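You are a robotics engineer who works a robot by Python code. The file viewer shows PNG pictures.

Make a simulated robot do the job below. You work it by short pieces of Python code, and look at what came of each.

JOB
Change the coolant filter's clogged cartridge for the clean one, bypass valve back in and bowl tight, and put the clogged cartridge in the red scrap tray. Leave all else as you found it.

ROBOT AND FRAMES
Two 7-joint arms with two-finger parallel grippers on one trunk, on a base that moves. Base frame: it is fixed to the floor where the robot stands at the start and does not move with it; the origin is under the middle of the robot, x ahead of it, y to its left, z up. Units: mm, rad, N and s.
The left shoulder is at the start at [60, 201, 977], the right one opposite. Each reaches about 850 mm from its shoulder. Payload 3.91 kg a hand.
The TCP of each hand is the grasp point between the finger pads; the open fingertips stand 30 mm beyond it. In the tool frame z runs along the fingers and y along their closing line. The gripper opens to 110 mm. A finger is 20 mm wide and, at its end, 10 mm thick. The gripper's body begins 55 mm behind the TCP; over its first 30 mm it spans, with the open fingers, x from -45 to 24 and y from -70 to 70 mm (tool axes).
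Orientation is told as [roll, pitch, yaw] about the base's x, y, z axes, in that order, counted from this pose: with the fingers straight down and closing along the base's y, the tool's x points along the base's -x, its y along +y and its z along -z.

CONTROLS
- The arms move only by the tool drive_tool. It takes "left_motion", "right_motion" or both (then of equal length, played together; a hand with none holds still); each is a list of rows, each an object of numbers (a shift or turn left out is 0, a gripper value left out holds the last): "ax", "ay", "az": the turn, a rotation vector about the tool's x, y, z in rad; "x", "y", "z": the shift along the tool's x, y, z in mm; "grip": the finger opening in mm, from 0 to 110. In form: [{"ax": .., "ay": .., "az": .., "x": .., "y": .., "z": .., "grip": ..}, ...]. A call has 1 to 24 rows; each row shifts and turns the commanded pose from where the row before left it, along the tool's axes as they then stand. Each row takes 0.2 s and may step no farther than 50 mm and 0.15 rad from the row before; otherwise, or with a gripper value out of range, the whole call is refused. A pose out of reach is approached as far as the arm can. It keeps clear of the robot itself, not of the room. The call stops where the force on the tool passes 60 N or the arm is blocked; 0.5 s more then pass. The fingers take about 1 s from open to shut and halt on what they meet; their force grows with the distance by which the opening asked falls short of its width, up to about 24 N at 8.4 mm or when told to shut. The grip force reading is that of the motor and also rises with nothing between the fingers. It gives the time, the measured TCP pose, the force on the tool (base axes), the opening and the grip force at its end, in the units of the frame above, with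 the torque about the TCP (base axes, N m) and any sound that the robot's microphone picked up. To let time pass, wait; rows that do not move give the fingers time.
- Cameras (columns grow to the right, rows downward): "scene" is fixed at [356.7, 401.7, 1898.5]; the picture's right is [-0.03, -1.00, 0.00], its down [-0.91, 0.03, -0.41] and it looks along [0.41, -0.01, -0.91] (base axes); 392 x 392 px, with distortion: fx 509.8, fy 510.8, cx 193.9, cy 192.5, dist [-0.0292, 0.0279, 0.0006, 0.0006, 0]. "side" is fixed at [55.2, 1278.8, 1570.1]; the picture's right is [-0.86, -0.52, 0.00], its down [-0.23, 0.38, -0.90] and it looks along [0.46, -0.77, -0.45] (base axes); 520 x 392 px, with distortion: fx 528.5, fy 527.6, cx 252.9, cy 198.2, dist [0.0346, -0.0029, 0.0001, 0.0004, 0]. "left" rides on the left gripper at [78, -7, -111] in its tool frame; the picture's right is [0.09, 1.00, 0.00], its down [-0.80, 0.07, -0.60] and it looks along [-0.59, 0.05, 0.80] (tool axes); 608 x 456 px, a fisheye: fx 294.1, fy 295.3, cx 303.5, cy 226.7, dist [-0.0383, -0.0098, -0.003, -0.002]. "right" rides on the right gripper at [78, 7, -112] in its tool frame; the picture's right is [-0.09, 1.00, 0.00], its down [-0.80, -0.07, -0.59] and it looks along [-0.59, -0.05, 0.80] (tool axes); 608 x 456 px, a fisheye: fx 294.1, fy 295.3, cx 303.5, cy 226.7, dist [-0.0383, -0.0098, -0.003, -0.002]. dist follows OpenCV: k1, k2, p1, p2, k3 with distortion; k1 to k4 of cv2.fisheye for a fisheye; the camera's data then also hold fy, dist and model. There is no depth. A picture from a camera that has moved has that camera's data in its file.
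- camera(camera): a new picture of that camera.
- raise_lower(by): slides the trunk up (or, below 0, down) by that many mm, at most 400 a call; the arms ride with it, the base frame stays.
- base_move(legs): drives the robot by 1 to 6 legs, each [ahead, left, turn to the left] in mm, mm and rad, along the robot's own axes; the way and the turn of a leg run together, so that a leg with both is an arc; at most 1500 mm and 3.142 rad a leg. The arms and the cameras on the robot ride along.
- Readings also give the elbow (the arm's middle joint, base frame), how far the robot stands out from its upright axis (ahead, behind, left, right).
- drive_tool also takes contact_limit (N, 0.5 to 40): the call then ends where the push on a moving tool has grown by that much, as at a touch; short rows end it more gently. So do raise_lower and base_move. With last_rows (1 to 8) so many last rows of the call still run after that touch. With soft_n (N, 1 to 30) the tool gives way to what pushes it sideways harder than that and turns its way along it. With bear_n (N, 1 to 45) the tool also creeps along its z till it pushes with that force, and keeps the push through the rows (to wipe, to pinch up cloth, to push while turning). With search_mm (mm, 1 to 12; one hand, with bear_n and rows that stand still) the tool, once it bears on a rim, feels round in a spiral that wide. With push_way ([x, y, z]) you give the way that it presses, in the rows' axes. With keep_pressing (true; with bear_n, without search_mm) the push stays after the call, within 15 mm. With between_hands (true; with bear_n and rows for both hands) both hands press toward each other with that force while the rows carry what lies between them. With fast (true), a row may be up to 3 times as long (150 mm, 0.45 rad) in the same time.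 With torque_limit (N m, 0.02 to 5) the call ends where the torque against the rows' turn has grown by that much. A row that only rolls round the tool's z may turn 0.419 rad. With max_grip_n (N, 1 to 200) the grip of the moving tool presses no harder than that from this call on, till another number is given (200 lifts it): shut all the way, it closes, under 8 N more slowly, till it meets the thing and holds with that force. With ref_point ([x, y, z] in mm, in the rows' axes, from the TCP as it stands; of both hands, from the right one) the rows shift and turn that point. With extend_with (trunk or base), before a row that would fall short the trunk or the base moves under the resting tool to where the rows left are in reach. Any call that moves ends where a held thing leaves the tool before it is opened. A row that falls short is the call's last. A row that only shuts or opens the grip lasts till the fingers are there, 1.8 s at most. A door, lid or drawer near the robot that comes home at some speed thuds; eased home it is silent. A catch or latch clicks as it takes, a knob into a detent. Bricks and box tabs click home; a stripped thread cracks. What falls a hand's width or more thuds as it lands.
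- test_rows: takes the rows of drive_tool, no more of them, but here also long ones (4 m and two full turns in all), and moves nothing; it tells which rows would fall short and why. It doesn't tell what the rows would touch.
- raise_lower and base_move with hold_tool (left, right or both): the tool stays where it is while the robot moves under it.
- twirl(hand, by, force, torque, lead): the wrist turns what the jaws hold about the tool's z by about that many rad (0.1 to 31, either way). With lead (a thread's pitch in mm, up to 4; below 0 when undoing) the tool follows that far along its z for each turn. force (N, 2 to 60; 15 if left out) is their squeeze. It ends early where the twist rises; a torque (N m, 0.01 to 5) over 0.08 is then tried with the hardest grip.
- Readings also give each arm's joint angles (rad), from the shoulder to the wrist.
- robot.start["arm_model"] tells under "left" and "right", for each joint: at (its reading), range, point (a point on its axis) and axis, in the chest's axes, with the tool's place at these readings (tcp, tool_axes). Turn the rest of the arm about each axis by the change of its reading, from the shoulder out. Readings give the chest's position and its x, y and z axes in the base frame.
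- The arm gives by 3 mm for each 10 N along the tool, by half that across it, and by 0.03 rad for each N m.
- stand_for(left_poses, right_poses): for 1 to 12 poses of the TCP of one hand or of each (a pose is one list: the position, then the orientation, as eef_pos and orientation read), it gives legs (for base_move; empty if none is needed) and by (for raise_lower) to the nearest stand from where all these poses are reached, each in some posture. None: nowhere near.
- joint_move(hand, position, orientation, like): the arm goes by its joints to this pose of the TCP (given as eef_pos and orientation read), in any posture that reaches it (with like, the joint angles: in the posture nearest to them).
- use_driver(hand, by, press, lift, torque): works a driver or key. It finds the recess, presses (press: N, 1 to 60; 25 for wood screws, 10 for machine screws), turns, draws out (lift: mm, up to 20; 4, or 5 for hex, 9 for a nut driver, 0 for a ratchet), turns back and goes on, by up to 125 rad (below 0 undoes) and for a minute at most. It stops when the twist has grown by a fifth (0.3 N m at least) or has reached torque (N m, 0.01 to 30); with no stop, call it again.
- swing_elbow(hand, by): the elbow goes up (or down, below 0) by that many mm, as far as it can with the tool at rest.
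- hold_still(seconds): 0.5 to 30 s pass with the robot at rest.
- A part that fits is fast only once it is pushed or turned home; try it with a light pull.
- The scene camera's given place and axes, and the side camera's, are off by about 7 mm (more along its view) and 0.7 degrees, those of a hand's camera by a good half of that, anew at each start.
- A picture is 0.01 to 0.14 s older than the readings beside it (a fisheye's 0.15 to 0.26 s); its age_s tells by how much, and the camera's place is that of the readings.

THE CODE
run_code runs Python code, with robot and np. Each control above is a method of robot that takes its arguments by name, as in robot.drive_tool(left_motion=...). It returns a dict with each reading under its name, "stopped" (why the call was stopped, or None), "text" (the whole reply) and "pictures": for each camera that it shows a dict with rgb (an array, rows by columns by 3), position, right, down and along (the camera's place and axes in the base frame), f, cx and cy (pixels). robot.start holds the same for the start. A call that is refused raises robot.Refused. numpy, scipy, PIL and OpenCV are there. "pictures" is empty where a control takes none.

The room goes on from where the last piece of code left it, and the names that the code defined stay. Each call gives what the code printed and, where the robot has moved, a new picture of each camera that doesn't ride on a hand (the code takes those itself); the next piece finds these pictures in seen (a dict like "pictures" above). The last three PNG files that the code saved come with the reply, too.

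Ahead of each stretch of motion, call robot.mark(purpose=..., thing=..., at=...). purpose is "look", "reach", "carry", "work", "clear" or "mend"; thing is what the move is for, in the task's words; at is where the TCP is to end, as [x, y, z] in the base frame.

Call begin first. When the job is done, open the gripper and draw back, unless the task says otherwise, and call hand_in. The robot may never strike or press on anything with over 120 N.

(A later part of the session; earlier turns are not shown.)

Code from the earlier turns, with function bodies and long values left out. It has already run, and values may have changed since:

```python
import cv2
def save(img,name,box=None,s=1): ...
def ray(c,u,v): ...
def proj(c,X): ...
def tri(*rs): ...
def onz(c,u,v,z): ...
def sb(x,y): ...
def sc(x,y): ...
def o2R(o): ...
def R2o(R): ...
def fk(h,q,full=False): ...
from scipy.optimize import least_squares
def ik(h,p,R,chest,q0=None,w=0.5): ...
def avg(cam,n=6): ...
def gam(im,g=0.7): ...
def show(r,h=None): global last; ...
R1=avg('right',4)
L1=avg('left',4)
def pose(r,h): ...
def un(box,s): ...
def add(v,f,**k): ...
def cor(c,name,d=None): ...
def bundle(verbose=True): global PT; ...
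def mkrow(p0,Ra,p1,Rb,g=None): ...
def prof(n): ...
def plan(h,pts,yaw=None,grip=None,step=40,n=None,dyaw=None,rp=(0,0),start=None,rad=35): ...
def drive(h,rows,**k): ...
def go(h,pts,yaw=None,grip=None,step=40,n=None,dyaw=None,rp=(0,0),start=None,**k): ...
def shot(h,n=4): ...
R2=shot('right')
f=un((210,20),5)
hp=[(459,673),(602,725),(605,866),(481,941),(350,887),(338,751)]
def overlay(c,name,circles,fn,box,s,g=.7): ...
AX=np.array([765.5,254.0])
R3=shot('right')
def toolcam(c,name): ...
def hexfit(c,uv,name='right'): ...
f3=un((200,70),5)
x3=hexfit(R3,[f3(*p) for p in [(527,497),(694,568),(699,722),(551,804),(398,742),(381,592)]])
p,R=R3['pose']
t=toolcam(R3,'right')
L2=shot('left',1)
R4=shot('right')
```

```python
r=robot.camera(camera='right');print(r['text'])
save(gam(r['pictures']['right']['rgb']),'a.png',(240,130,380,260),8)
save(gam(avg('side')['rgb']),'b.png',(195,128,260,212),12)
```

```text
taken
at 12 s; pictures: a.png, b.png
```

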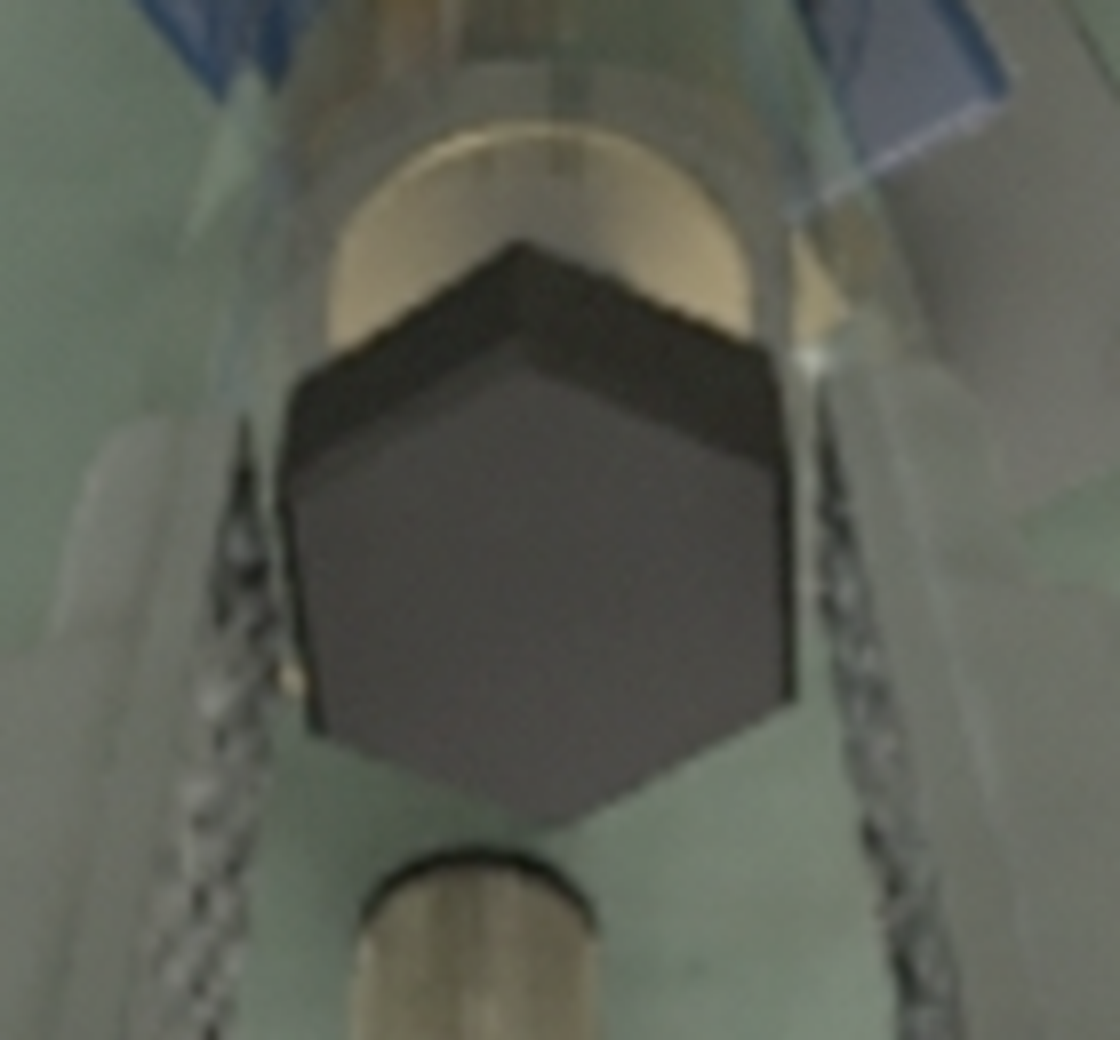

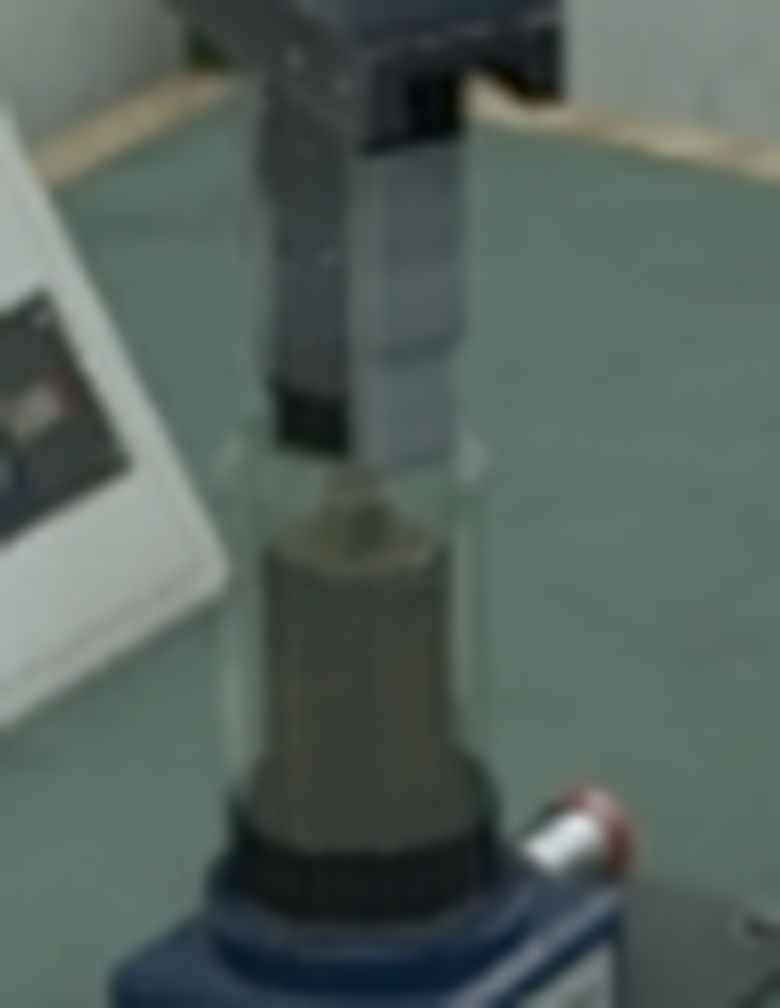

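```python
robot.mark(purpose='work',thing='filter bowl (unscrew)',at=[*AX,1080])
r=drive('right',[dict(az=-.04),dict(az=-.08),dict(az=-.12,z=-.05),dict(az=-.14,z=-.05),dict(az=-.14,z=-.05)],torque_limit=2.0);print(r['text'])
R5=shot('right');save(gam(R5['rgb']),'a.png',(200,70,420,290),5)
try: print(robot.test_rows(right_motion=[dict(az=-.3,z=-.1)]*3)['text'])
except Exception as e: print(e)
```

```text
stopped: None clock 13.4
right [765.4, 253.8, 1075.6] [-0.002, 0.001, -1.564] F [2.9, -1.6, 3.0] T [0.05, -0.02, -0.06] open 37.1 23.9 q [-0.871, 0.944, -0.717, 1.145, 0.243, 1.333, 1.841]
   right joints allow a turn about the tool's z of : [1.396, -5.411]
clock: 13.4
left_eef_pos: [588.4, 520.2, 1338.1]
left_orientation: [-0.002, 0.002, -0.007]
left_wrist_force: [-0.6, 0.1, -0.6]
left_torque: [-0.04, 0.01, -0.02]
left_opening: 110.1
left_grasp_force: 0.0
left_joint angles: [-0.072, 0.016, 0.211, 1.199, -0.374, 2.0, 0.138]
left_elbow: [304.9, 561.8, 1414.1]
right_eef_pos: [765.4, 253.8, 1075.6]
right_orientation: [-0.002, 0.001, -1.564]
right_wrist_force: [2.9, -1.6, 3.0]
right_torque: [0.05, -0.02, -0.06]
right_opening: 37.1
right_grasp_force: 23.9
right_joint angles: [-0.871, 0.944, -0.717, 1.145, 0.243, 1.333, 1.841]
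right_elbow: [470.3, 168.4, 1354.9]
right joints allow a turn about the tool's z of: [1.396, -5.411]
trunk travel left (down, up): [-541.0, 49.0]
robot x, y, heading: [239.8, 244.9, -0.011]
stands out: [586.0, 287.0, 386.0, 298.0]
chest position: [239.6, 245.8, 1096.3]
chest axes: [[1.0, -0.0097, -0.0018], [0.0097, 1.0, -0.0007], [0.0018, 0.0007, 1.0]]
every row is in reach
at 13 s; pictures: scene, side, a.png
```

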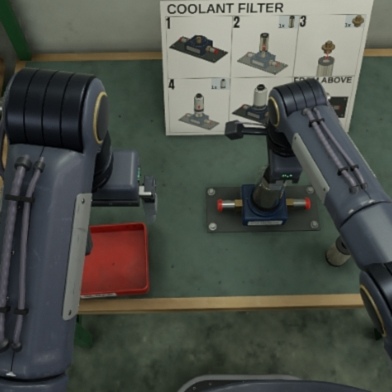

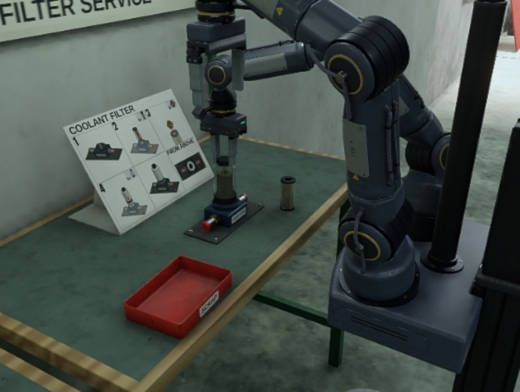

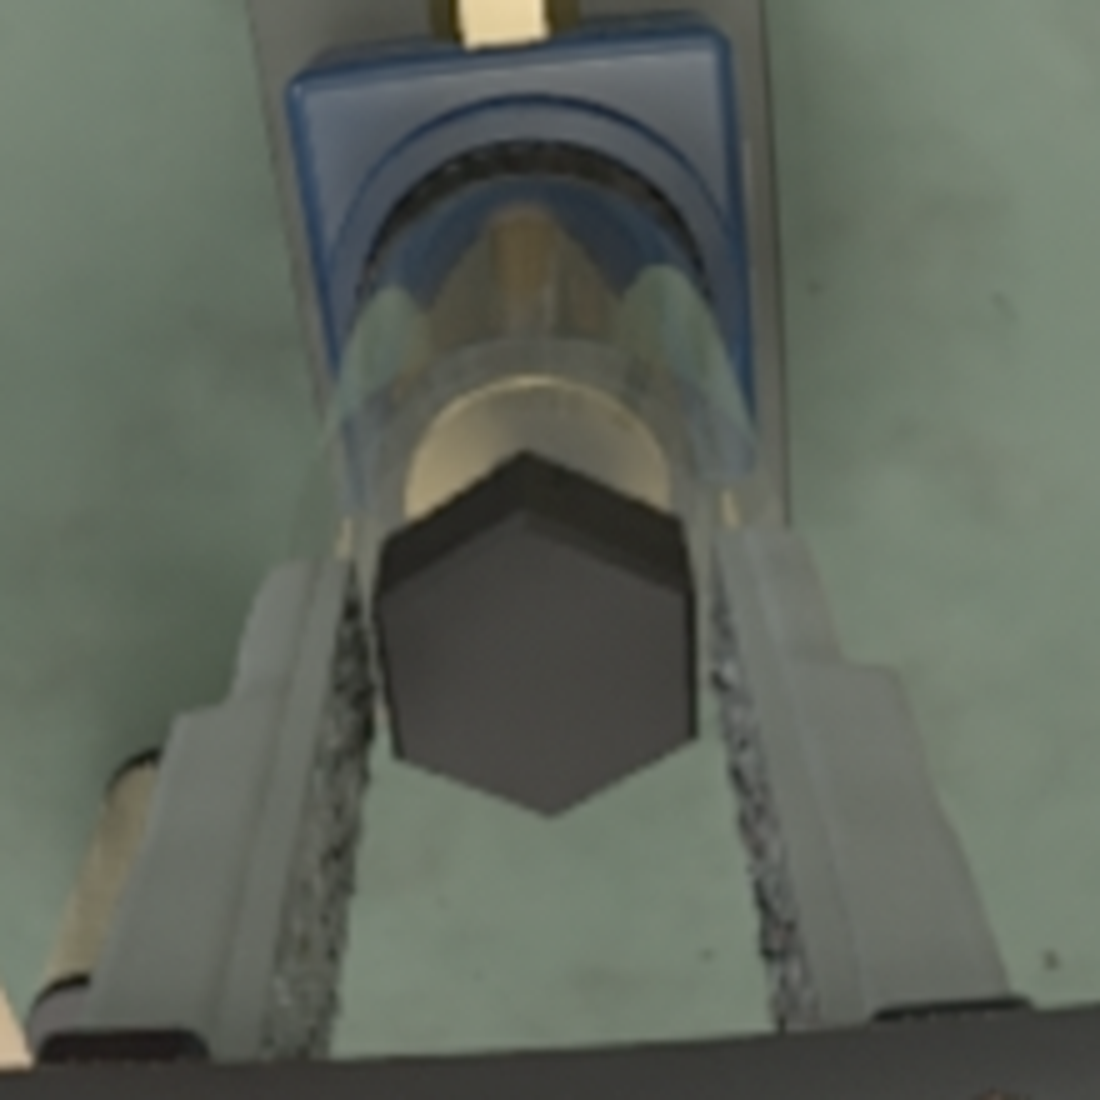

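```python
def spin(total,dz,mx=.38):
    n=1
    while np.diff(np.r_[0,prof(n)]).max()*abs(total)>mx: n+=1
    return [dict(az=float(total*w),z=float(dz*w)) for w in np.diff(np.r_[0,prof(n)])]
try:
    r=drive('right',spin(-4.72,-2.9),torque_limit=1.0)
except robot.Refused as e: print(e)
R6=shot('right');save(gam(R6['rgb']),'a.png',(200,70,420,290),5)
```

```text
stopped: None clock 16.8
right [765.0, 255.1, 1077.3] [-0.001, -0.003, -3.125] F [0.6, 2.3, -3.5] T [-0.01, 0.0, -0.06] open 37.1 23.9 q [-0.372, 0.852, 0.279, 1.148, -0.506, 1.393, -2.438]
   right joints allow a turn about the tool's z of : [6.109, -0.698]
at 17 s; pictures: scene, side, a.png
```

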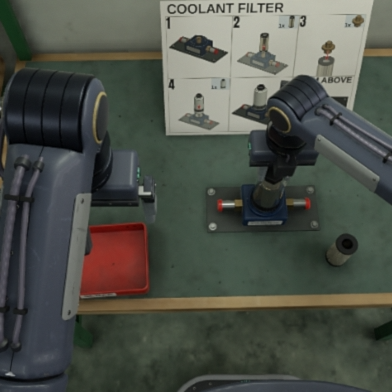

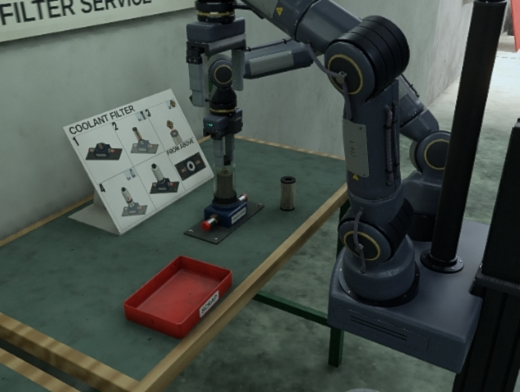

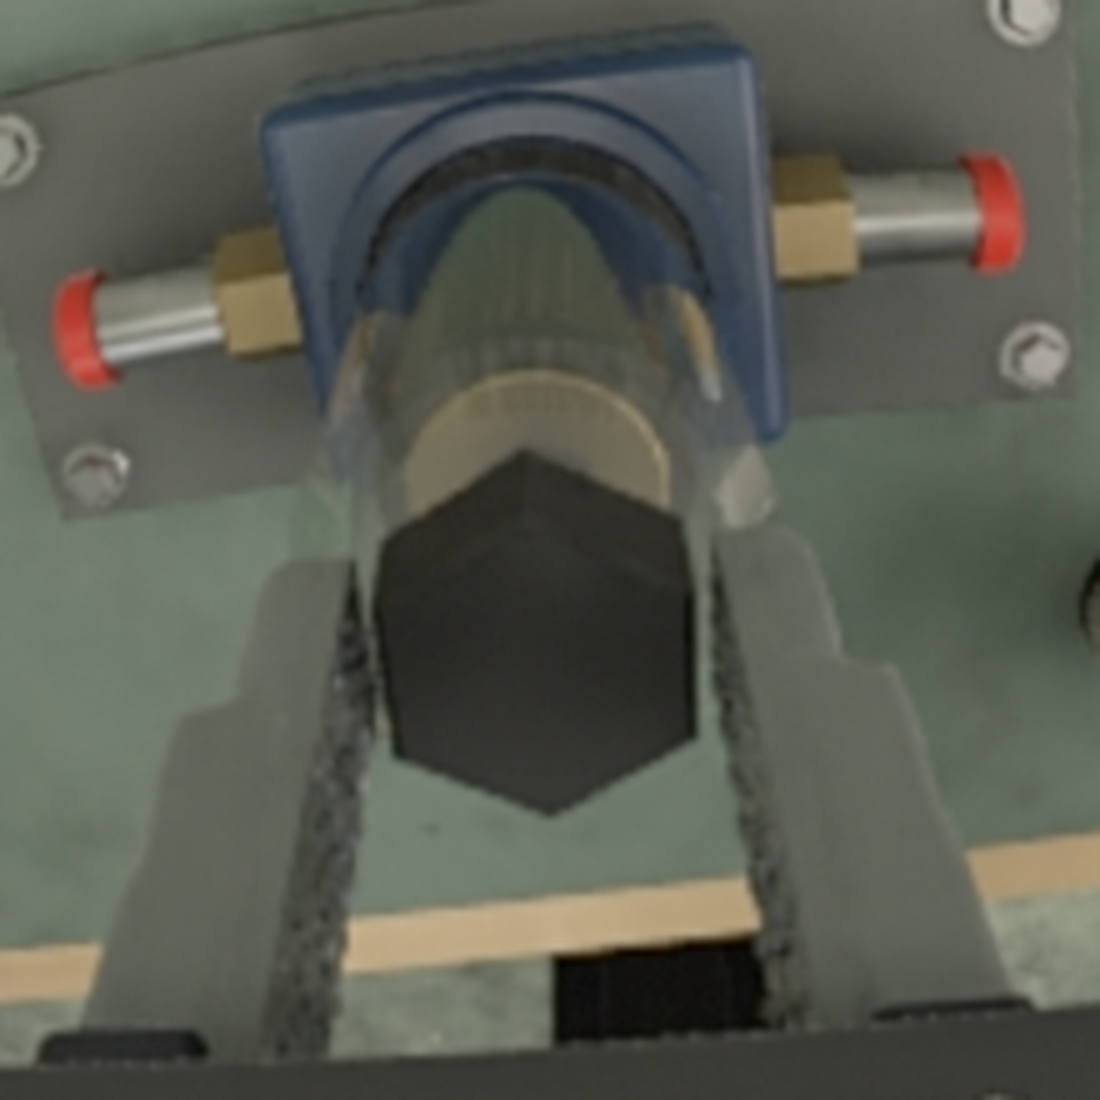

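```python
r=drive('right',spin(-.45,-1.6,.2)+[dict(),dict()],torque_limit=1.0)
```

```text
stopped: None clock 18.0
right [765.2, 254.6, 1077.4] [-0.001, -0.003, -2.672] F [-1.2, 0.1, -7.5] T [0.05, -0.04, -0.02] open 37.1 23.8 q [-0.325, 0.864, 0.37, 1.147, -0.571, 1.417, -2.861]
   left_mean force : [-0.15, 0.04, 0.34]
   right_mean force : [-0.42, 0.79, -6.74]
   right joints allow a turn about the tool's z of : [6.283, -0.175]
at 18 s; pictures: scene, side
```

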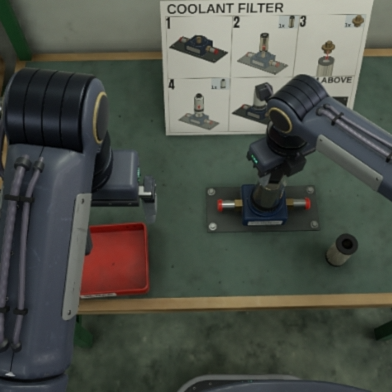

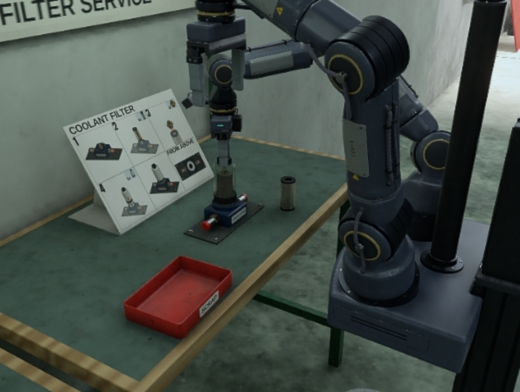

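```python
turned=5.69
r=drive('right',[dict(z=2.0),dict(grip=50)]+spin(2*np.pi,0,.41)+[dict(grip=0),dict(),dict()])
if r['stopped'] is None and r['right_grasp_force']>20:
    r=drive('right',spin(-np.pi,-1.0-2.0)+[dict(),dict()],torque_limit=1.0);turned+=np.pi
R7=shot('right');save(gam(R7['rgb']),'a.png',(200,70,420,290),5)
```

```text
stopped: None clock 23.9
right [765.4, 254.8, 1077.5] [-0.002, -0.001, -2.679] F [2.7, -2.2, -0.5] T [0.12, -0.01, 0.06] open 37.1 23.4 q [-0.967, 1.028, -0.96, 1.147, 0.452, 1.379, 2.836]
   left_mean force : [0.1, -0.1, 0.1]
   right_mean force : [2.32, -1.67, 0.23]
   right joints allow a turn about the tool's z of : [0.349, -6.283]
stopped: None clock 26.6
right [767.3, 255.9, 1078.9] [-0.001, -0.004, 0.462] F [4.5, 0.4, -3.5] T [0.09, -0.32, 0.0] open 37.1 24.1 q [-0.66, 0.848, -0.265, 1.145, -0.119, 1.321, 0.031]
   left_mean force : [0.32, 0.39, -0.19]
   right_mean force : [5.22, 1.1, -3.72]
   right joints allow a turn about the tool's z of : [3.491, -3.316]
at 27 s; pictures: scene, side, a.png
```

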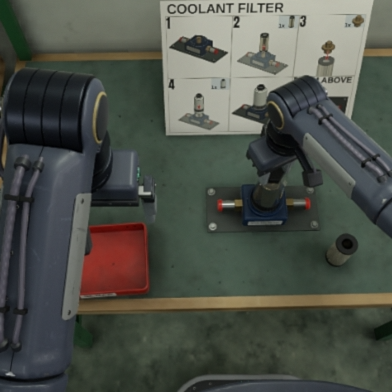

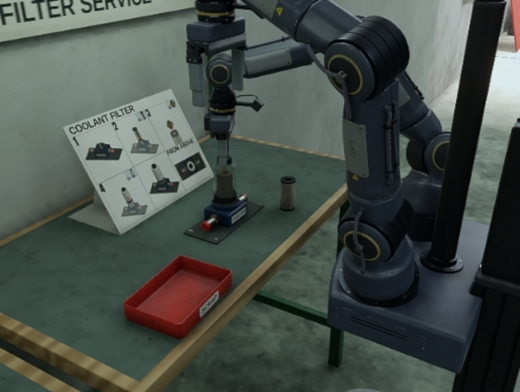

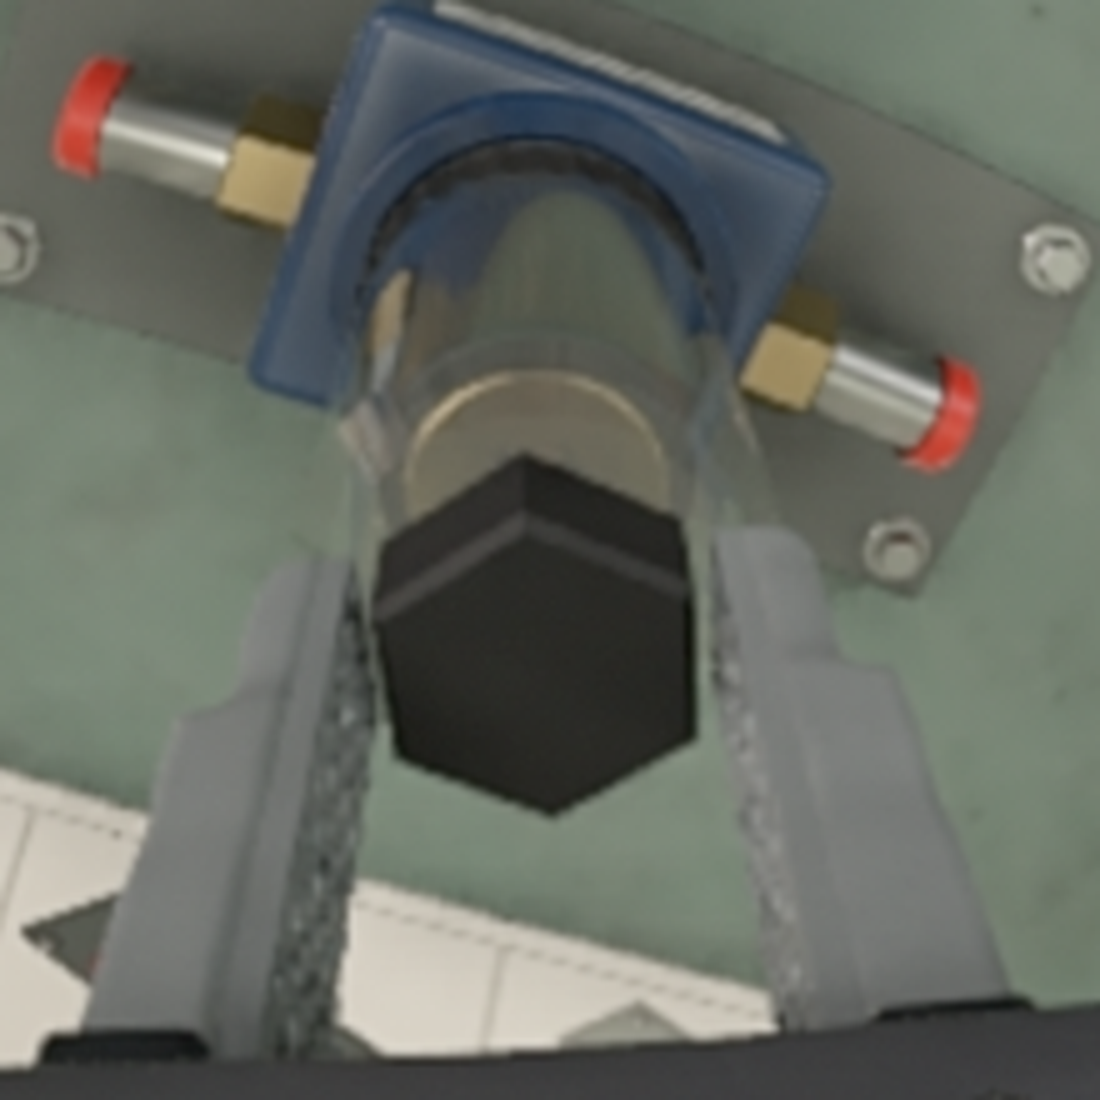

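```python
def shift(h,d):
    v=o2R(last[h+'_orientation']).T@np.array(d,float);return dict(x=float(v[0]),y=float(v[1]),z=float(v[2]))
r=drive('right',[dict(shift('right',[.5,0,.5]),az=-.1)]+spin(-np.pi+.1,-1.0)+[dict(),dict()],torque_limit=1.0);turned+=np.pi
R8=shot('right');save(gam(R8['rgb']),'a.png',(200,70,420,290),5)
save(gam(avg('side')['rgb']),'b.png',(195,148,260,232),12)
```

```text
stopped: None clock 29.3
right [766.1, 254.4, 1079.7] [-0.001, -0.003, -2.674] F [-1.3, 1.0, -10.6] T [0.01, -0.05, -0.06] open 37.1 23.6 q [-0.325, 0.864, 0.375, 1.14, -0.574, 1.426, -2.855]
   left_mean force : [0.2, 0.13, 0.14]
   right_mean force : [-1.52, 0.25, -10.3]
   right joints allow a turn about the tool's z of : [6.283, -0.175]
at 29 s; pictures: scene, side, a.png, b.png
```

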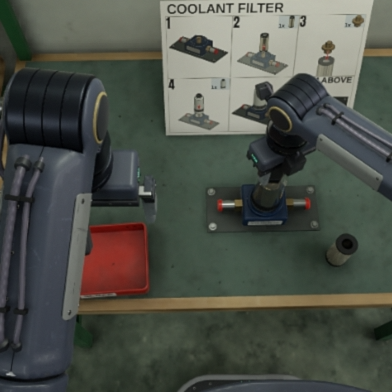

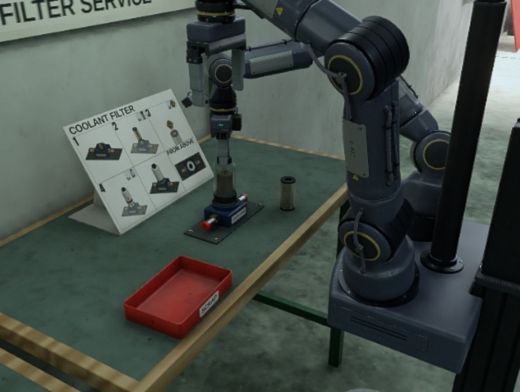

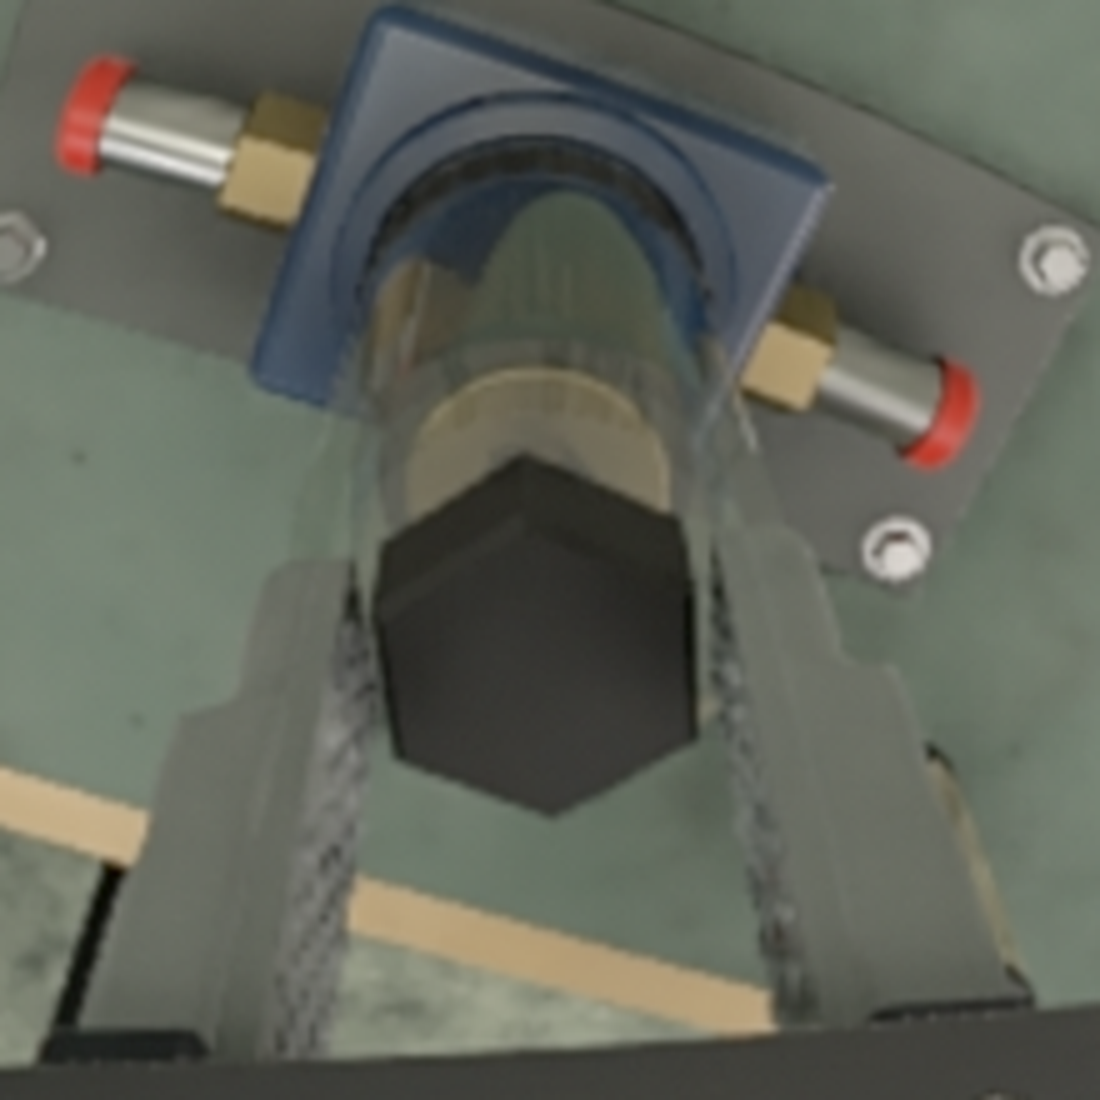

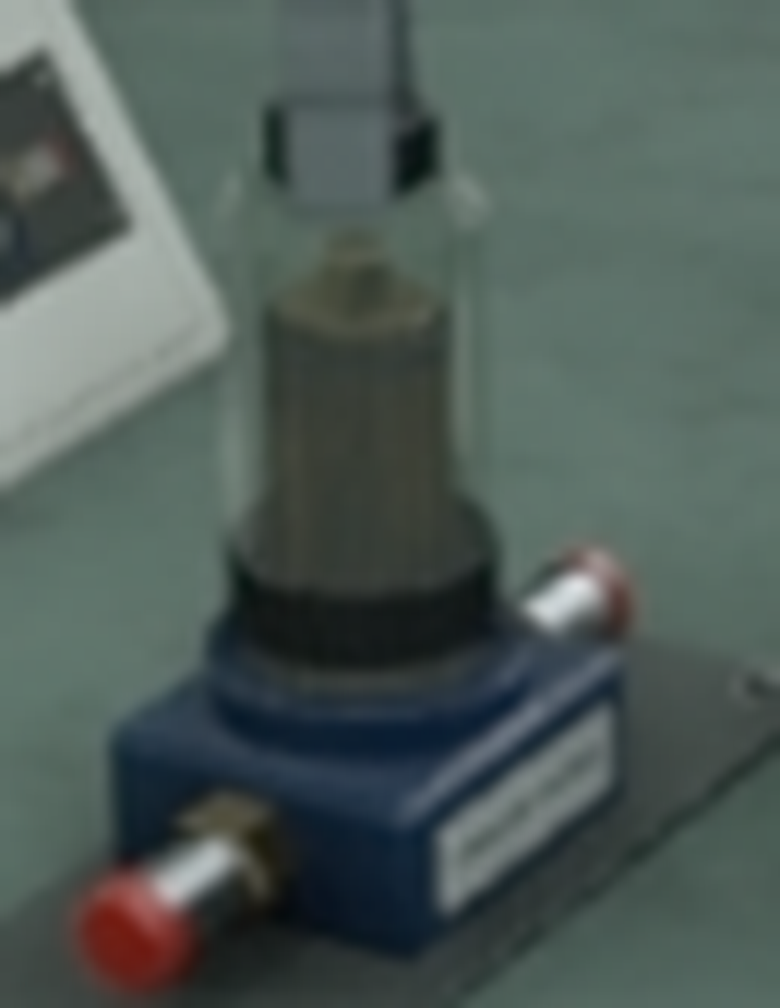

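```python
r=drive('right',[dict(z=2.5),dict(grip=50)]+spin(2*np.pi,0,.41)+[dict(grip=0),dict(),dict()])
if r['stopped'] is None and r['right_grasp_force']>20:
    r=drive('right',spin(-np.pi,-1.0-2.3)+[dict(),dict()],torque_limit=1.0);turned+=np.pi
R9=shot('right');save(gam(R9['rgb']),'a.png',(200,70,420,290),5)
```

```text
stopped: None clock 35.2
right [766.5, 254.6, 1079.5] [-0.003, -0.003, -2.68] F [-0.5, -0.7, 2.4] T [0.0, 0.01, -0.04] open 37.1 24.1 q [-0.958, 1.025, -0.949, 1.136, 0.443, 1.386, 2.841]
   left_mean force : [-0.01, -0.35, 0.1]
   right_mean force : [-0.13, -0.16, 2.18]
   right joints allow a turn about the tool's z of : [0.349, -6.283]
stopped: None clock 37.9
right [765.9, 255.9, 1079.4] [-0.002, -0.004, 0.47] F [3.6, 0.9, -9.4] T [0.05, -0.04, -0.04] open 37.1 24.2 q [-0.665, 0.848, -0.276, 1.143, -0.112, 1.325, 0.021]
   left_mean force : [0.15, -0.41, 0.21]
   right_mean force : [3.4, 1.8, -8.75]
   right joints allow a turn about the tool's z of : [3.491, -3.316]
at 38 s; pictures: scene, side, a.png
```

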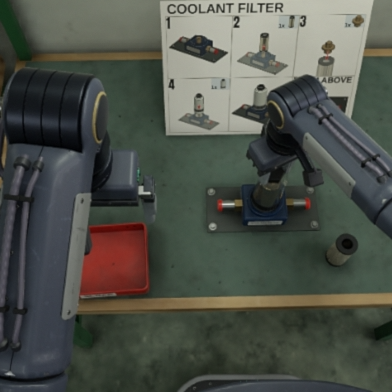

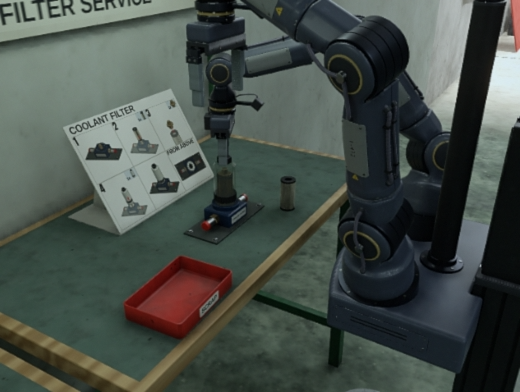

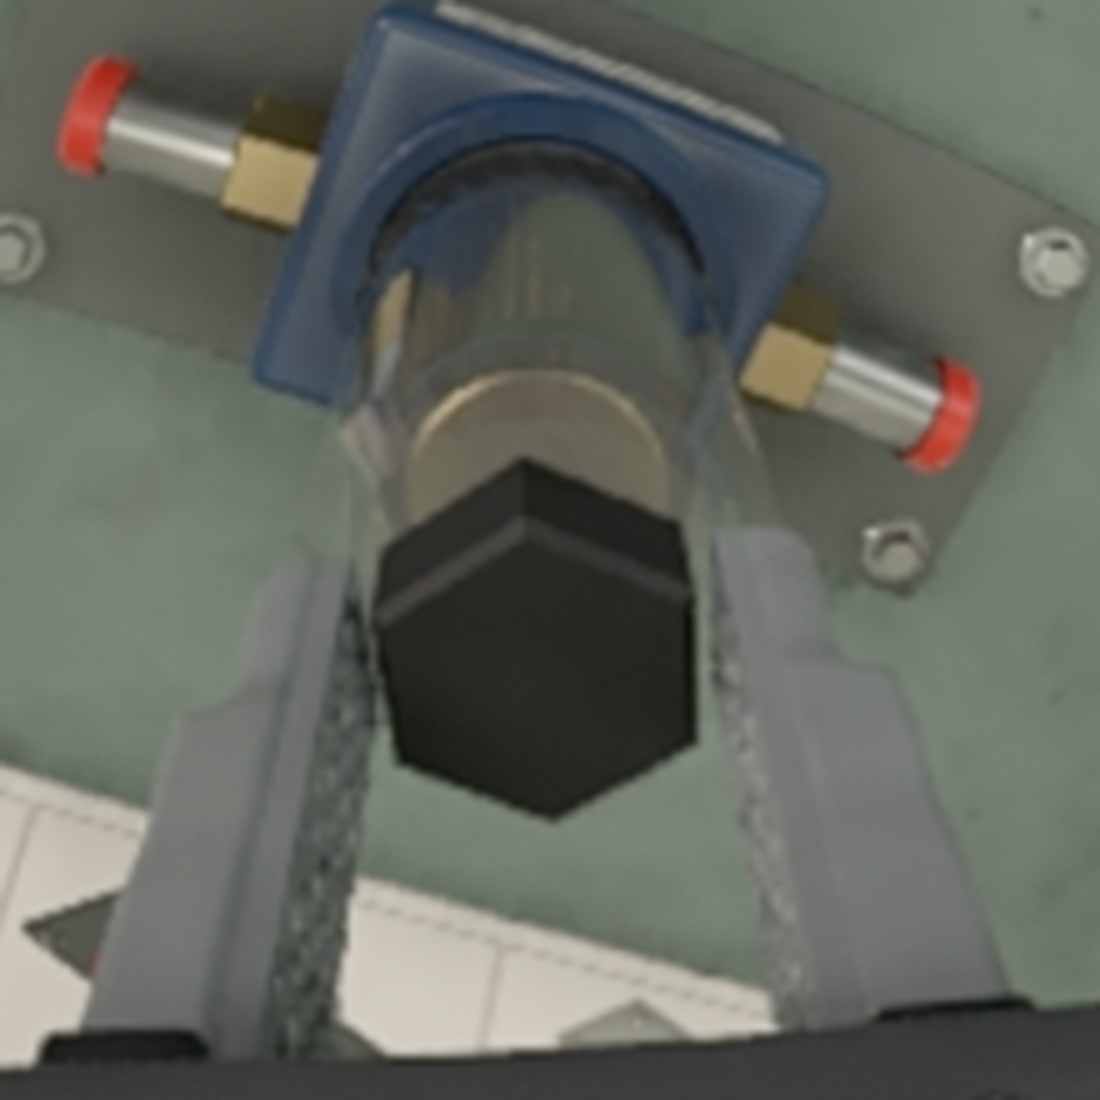

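```python
r=drive('right',spin(-np.pi,-0.7)+[dict(),dict()],torque_limit=1.0);turned+=np.pi
R10=shot('right');save(gam(R10['rgb']),'a.png',(200,70,420,290),5)
save(gam(avg('side')['rgb']),'b.png',(195,148,260,232),12)
```

```text
stopped: None clock 40.6
right [767.4, 255.3, 1080.2] [-0.003, -0.002, -2.674] F [-3.8, 2.9, -8.8] T [0.01, -0.09, -0.03] open 37.1 24.1 q [-0.312, 0.867, 0.4, 1.134, -0.588, 1.435, -2.852]
   left_mean force : [0.1, 0.13, -0.18]
   right_mean force : [-3.26, 2.82, -9.54]
   right joints allow a turn about the tool's z of : [6.283, -0.175]
at 41 s; pictures: scene, side, a.png, b.png
```

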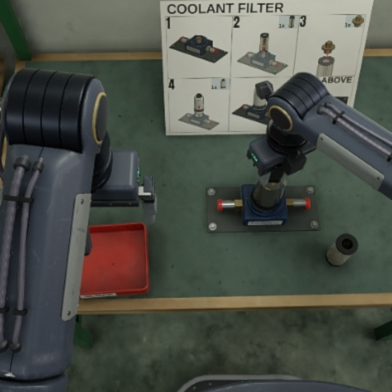

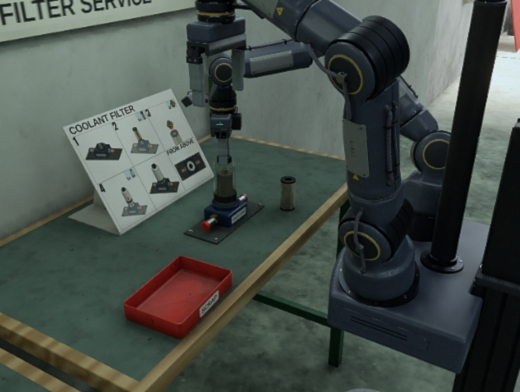

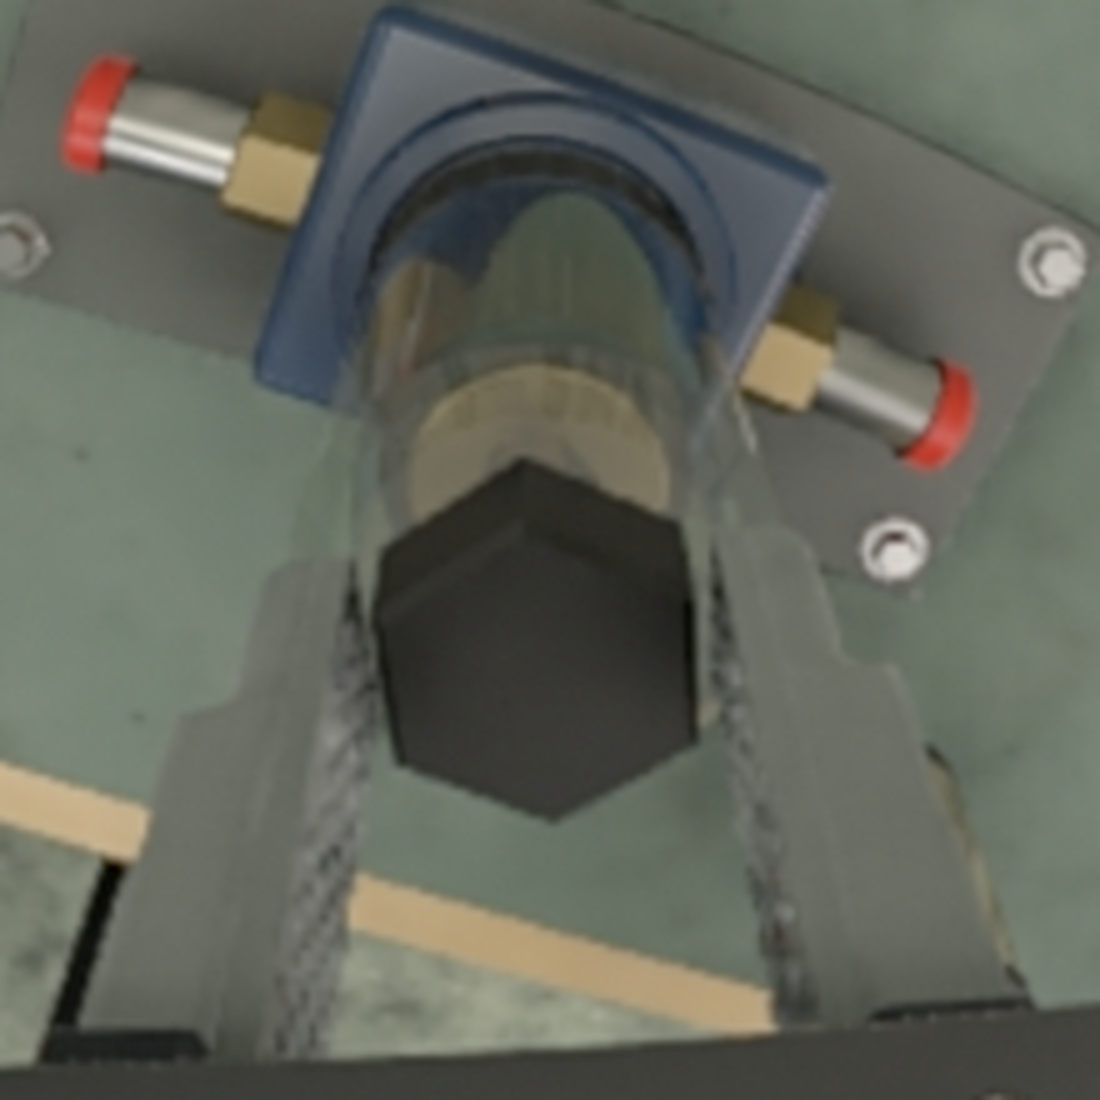

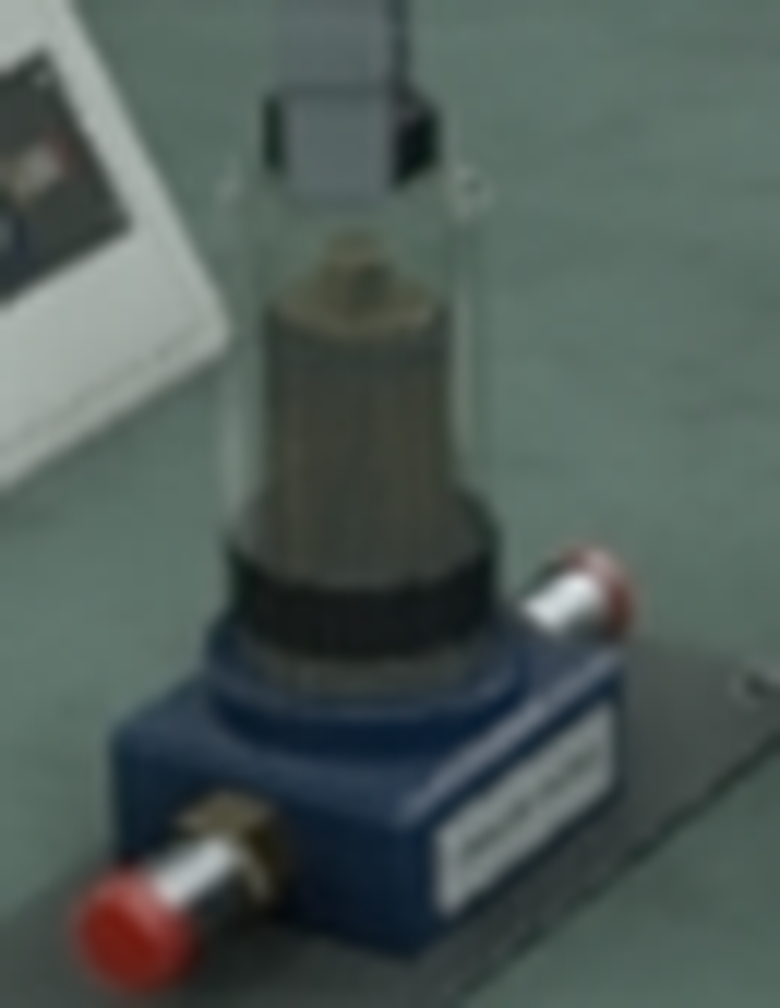

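```python
allR=[R1,R2,R3,R4,R5,R6,R7,R8,R9,R10]
ts=[toolcam(c,'right') for c in allR]
TC={'right':dict(ts[0])}
for k in('position','right','down','along'): TC['right'][k]=np.mean([t[k] for t in ts],0)
print(TC['right']['position'],np.std([t['position'] for t in ts],0))
def camat(h,p,R):
    t=TC[h];d=dict(t);d['position']=p+R@t['position']
    for k in('right','down','along'): d[k]=R@t[k]
    return d
def rel(ca,cb,h='right'):
    ga=cv2.cvtColor(ca['rgb'].astype(np.uint8),cv2.COLOR_RGB2GRAY);gb=cv2.cvtColor(cb['rgb'].astype(np.uint8),cv2.COLOR_RGB2GRAY)
    p,R=ca['pose'];A=camat(h,p,R)
    X=np.array([PT[n] for n in('NL','NR','FL','FR')]+[[766,254.7+95,905],[766,254.7-95,905]])
    u=proj(A,X).astype(np.float32)
    v,st,_=cv2.calcOpticalFlowPyrLK(ga,gb,u.reshape(-1,1,2),None,winSize=(21,21),maxLevel=2);v=v.reshape(-1,2)
    s=least_squares(lambda d:(proj(camat(h,p+d,R),X)-v).ravel(),[0,0,0]);return s.x.round(2),np.abs(s.fun).max().round(2)
print(rel(R7,R9),rel(R8,R10))
for c in allR[2:]:
    cc=cor(c,'right');p,R=c['pose'];print(p,(cc['position']-R@TC['right']['position']).round(1))
```

```text
[  81.99639471    5.40406789 -109.10283435] [0.87427902 0.72665893 0.81551516]
(array([-0.6 , -0.64,  2.04]), np.float64(0.33)) (array([0.43, 0.44, 1.77]), np.float64(0.4))
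[ 764.4  252.4 1075.9] [ 763.8  253.6 1075.5]
[ 765.3  253.4 1075.6] [ 765.   255.  1076.1]
[ 765.4  253.8 1075.6] [ 765.4  254.4 1075.9]
[ 765.   255.1 1077.3] [ 763.9  254.3 1076.9]
[ 767.3  255.9 1078.9] [ 765.6  256.6 1077.6]
[ 766.1  254.4 1079.7] [ 766.1  254.2 1080. ]
[ 765.9  255.9 1079.4] [ 766.2  255.8 1079.4]
[ 767.4  255.3 1080.2] [ 766.1  254.8 1082.1]
at 41 s; pictures: none, as the robot has not moved
```

```python
r=drive('right',[shift('right',[-.2,.3,-1.9]),dict(grip=50)]+spin(2*np.pi,0,.41)+[dict(grip=0),dict(),dict()])
if r['stopped'] is None and r['right_grasp_force']>20:
    r=drive('right',spin(-2.68,-0.85-2.0)+[dict(),dict()],torque_limit=1.0);turned+=2.68
R11=shot('right');save(gam(R11['rgb']),'a.png',(200,70,420,290),5)
```

```text
stopped: None clock 46.5
right [766.0, 255.1, 1082.7] [-0.002, -0.003, -2.68] F [-0.5, -0.3, 0.5] T [0.01, -0.04, 0.03] open 37.1 23.9 q [-0.962, 1.023, -0.955, 1.133, 0.443, 1.393, 2.845]
   left_mean force : [0.22, -0.26, -0.09]
   right_mean force : [-0.34, -0.3, 0.06]
   right joints allow a turn about the tool's z of : [0.349, -6.283]
stopped: None clock 48.8
right [767.3, 255.5, 1083.3] [0.0, -0.005, -0.001] F [4.2, -1.0, -3.7] T [0.03, -0.2, -0.05] open 37.1 23.7 q [-0.714, 0.859, -0.37, 1.133, -0.04, 1.333, 0.449]
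   left_mean force : [-0.23, -0.07, -0.06]
   right_mean force : [4.23, 0.61, -3.23]
   right joints allow a turn about the tool's z of : [2.967, -3.84]
at 49 s; pictures: scene, side, a.png
```

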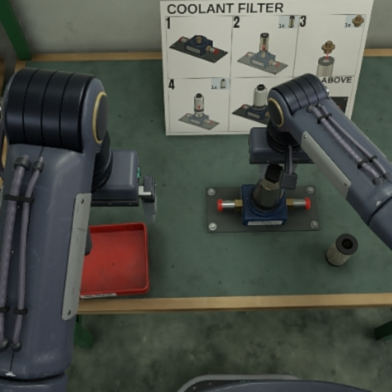

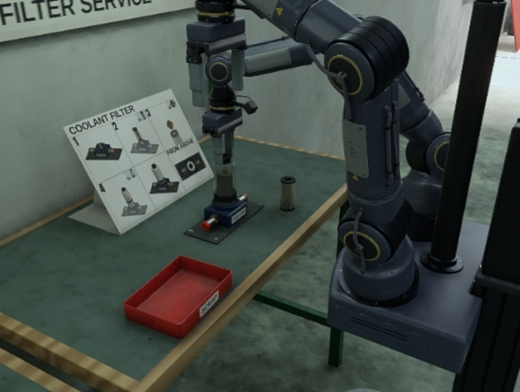

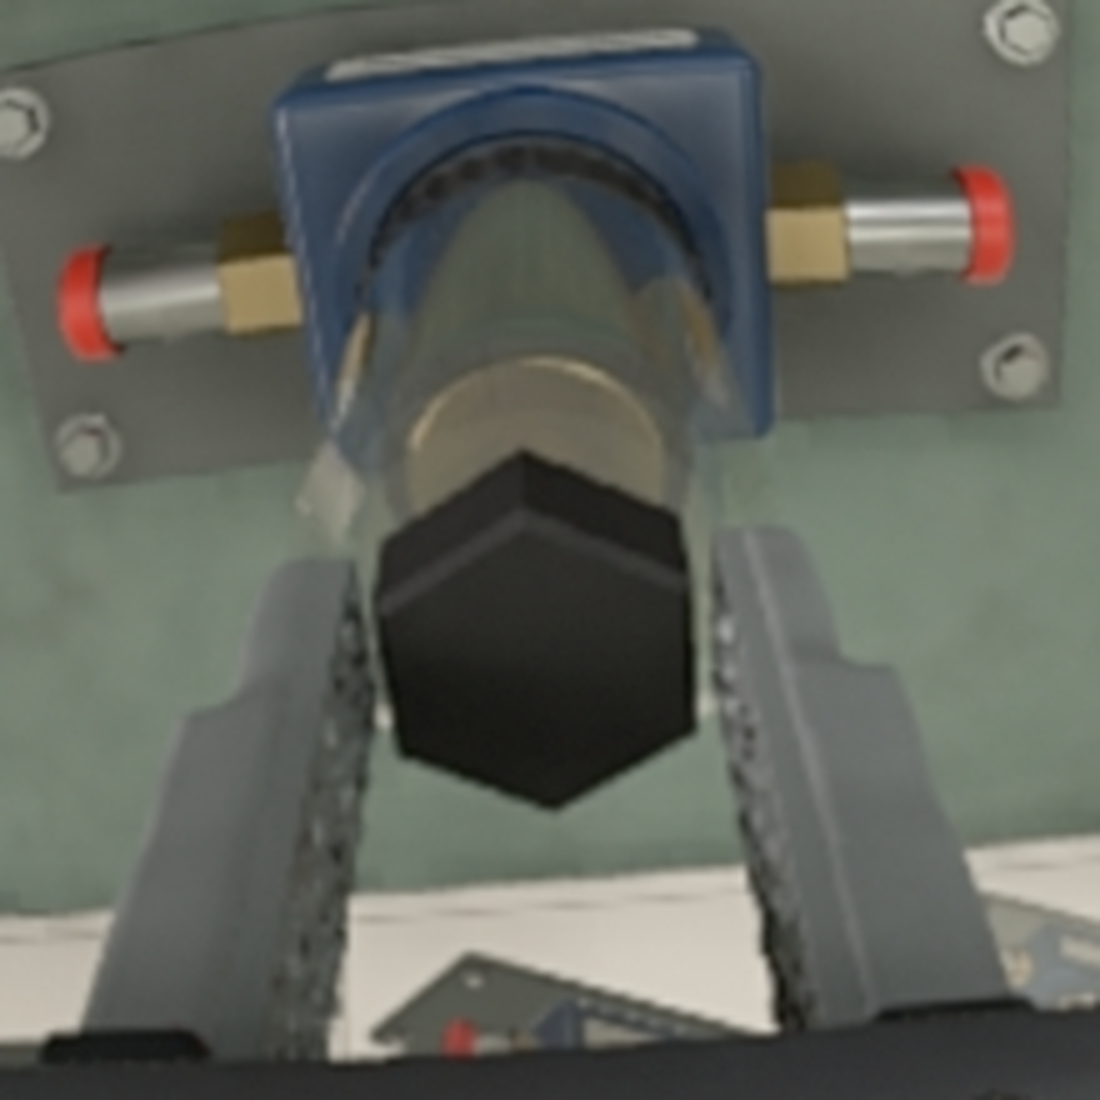

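```python
r=drive('right',spin(-3.6,-1.15-.3)+[dict(),dict()],torque_limit=1.0);turned+=3.6
R12=shot('right');save(gam(R12['rgb']),'a.png',(200,70,420,290),5)
save(gam(avg('side')['rgb']),'b.png',(195,148,260,232),12);print(rel(R10,R12))
```

```text
stopped: None clock 51.7
right [766.2, 255.4, 1084.2] [0.0, 0.0, -2.684] F [-0.9, -2.5, -5.2] T [0.07, -0.06, -0.06] open 37.1 23.9 q [-0.33, 0.862, 0.377, 1.127, -0.574, 1.44, -2.848]
   left_mean force : [0.03, -0.44, 0.03]
   right_mean force : [-0.59, -2.28, -3.96]
   right joints allow a turn about the tool's z of : [6.283, -0.175]
(array([-0.14, -0.37,  3.23]), np.float64(0.88))
at 52 s; pictures: scene, side, a.png, b.png
```

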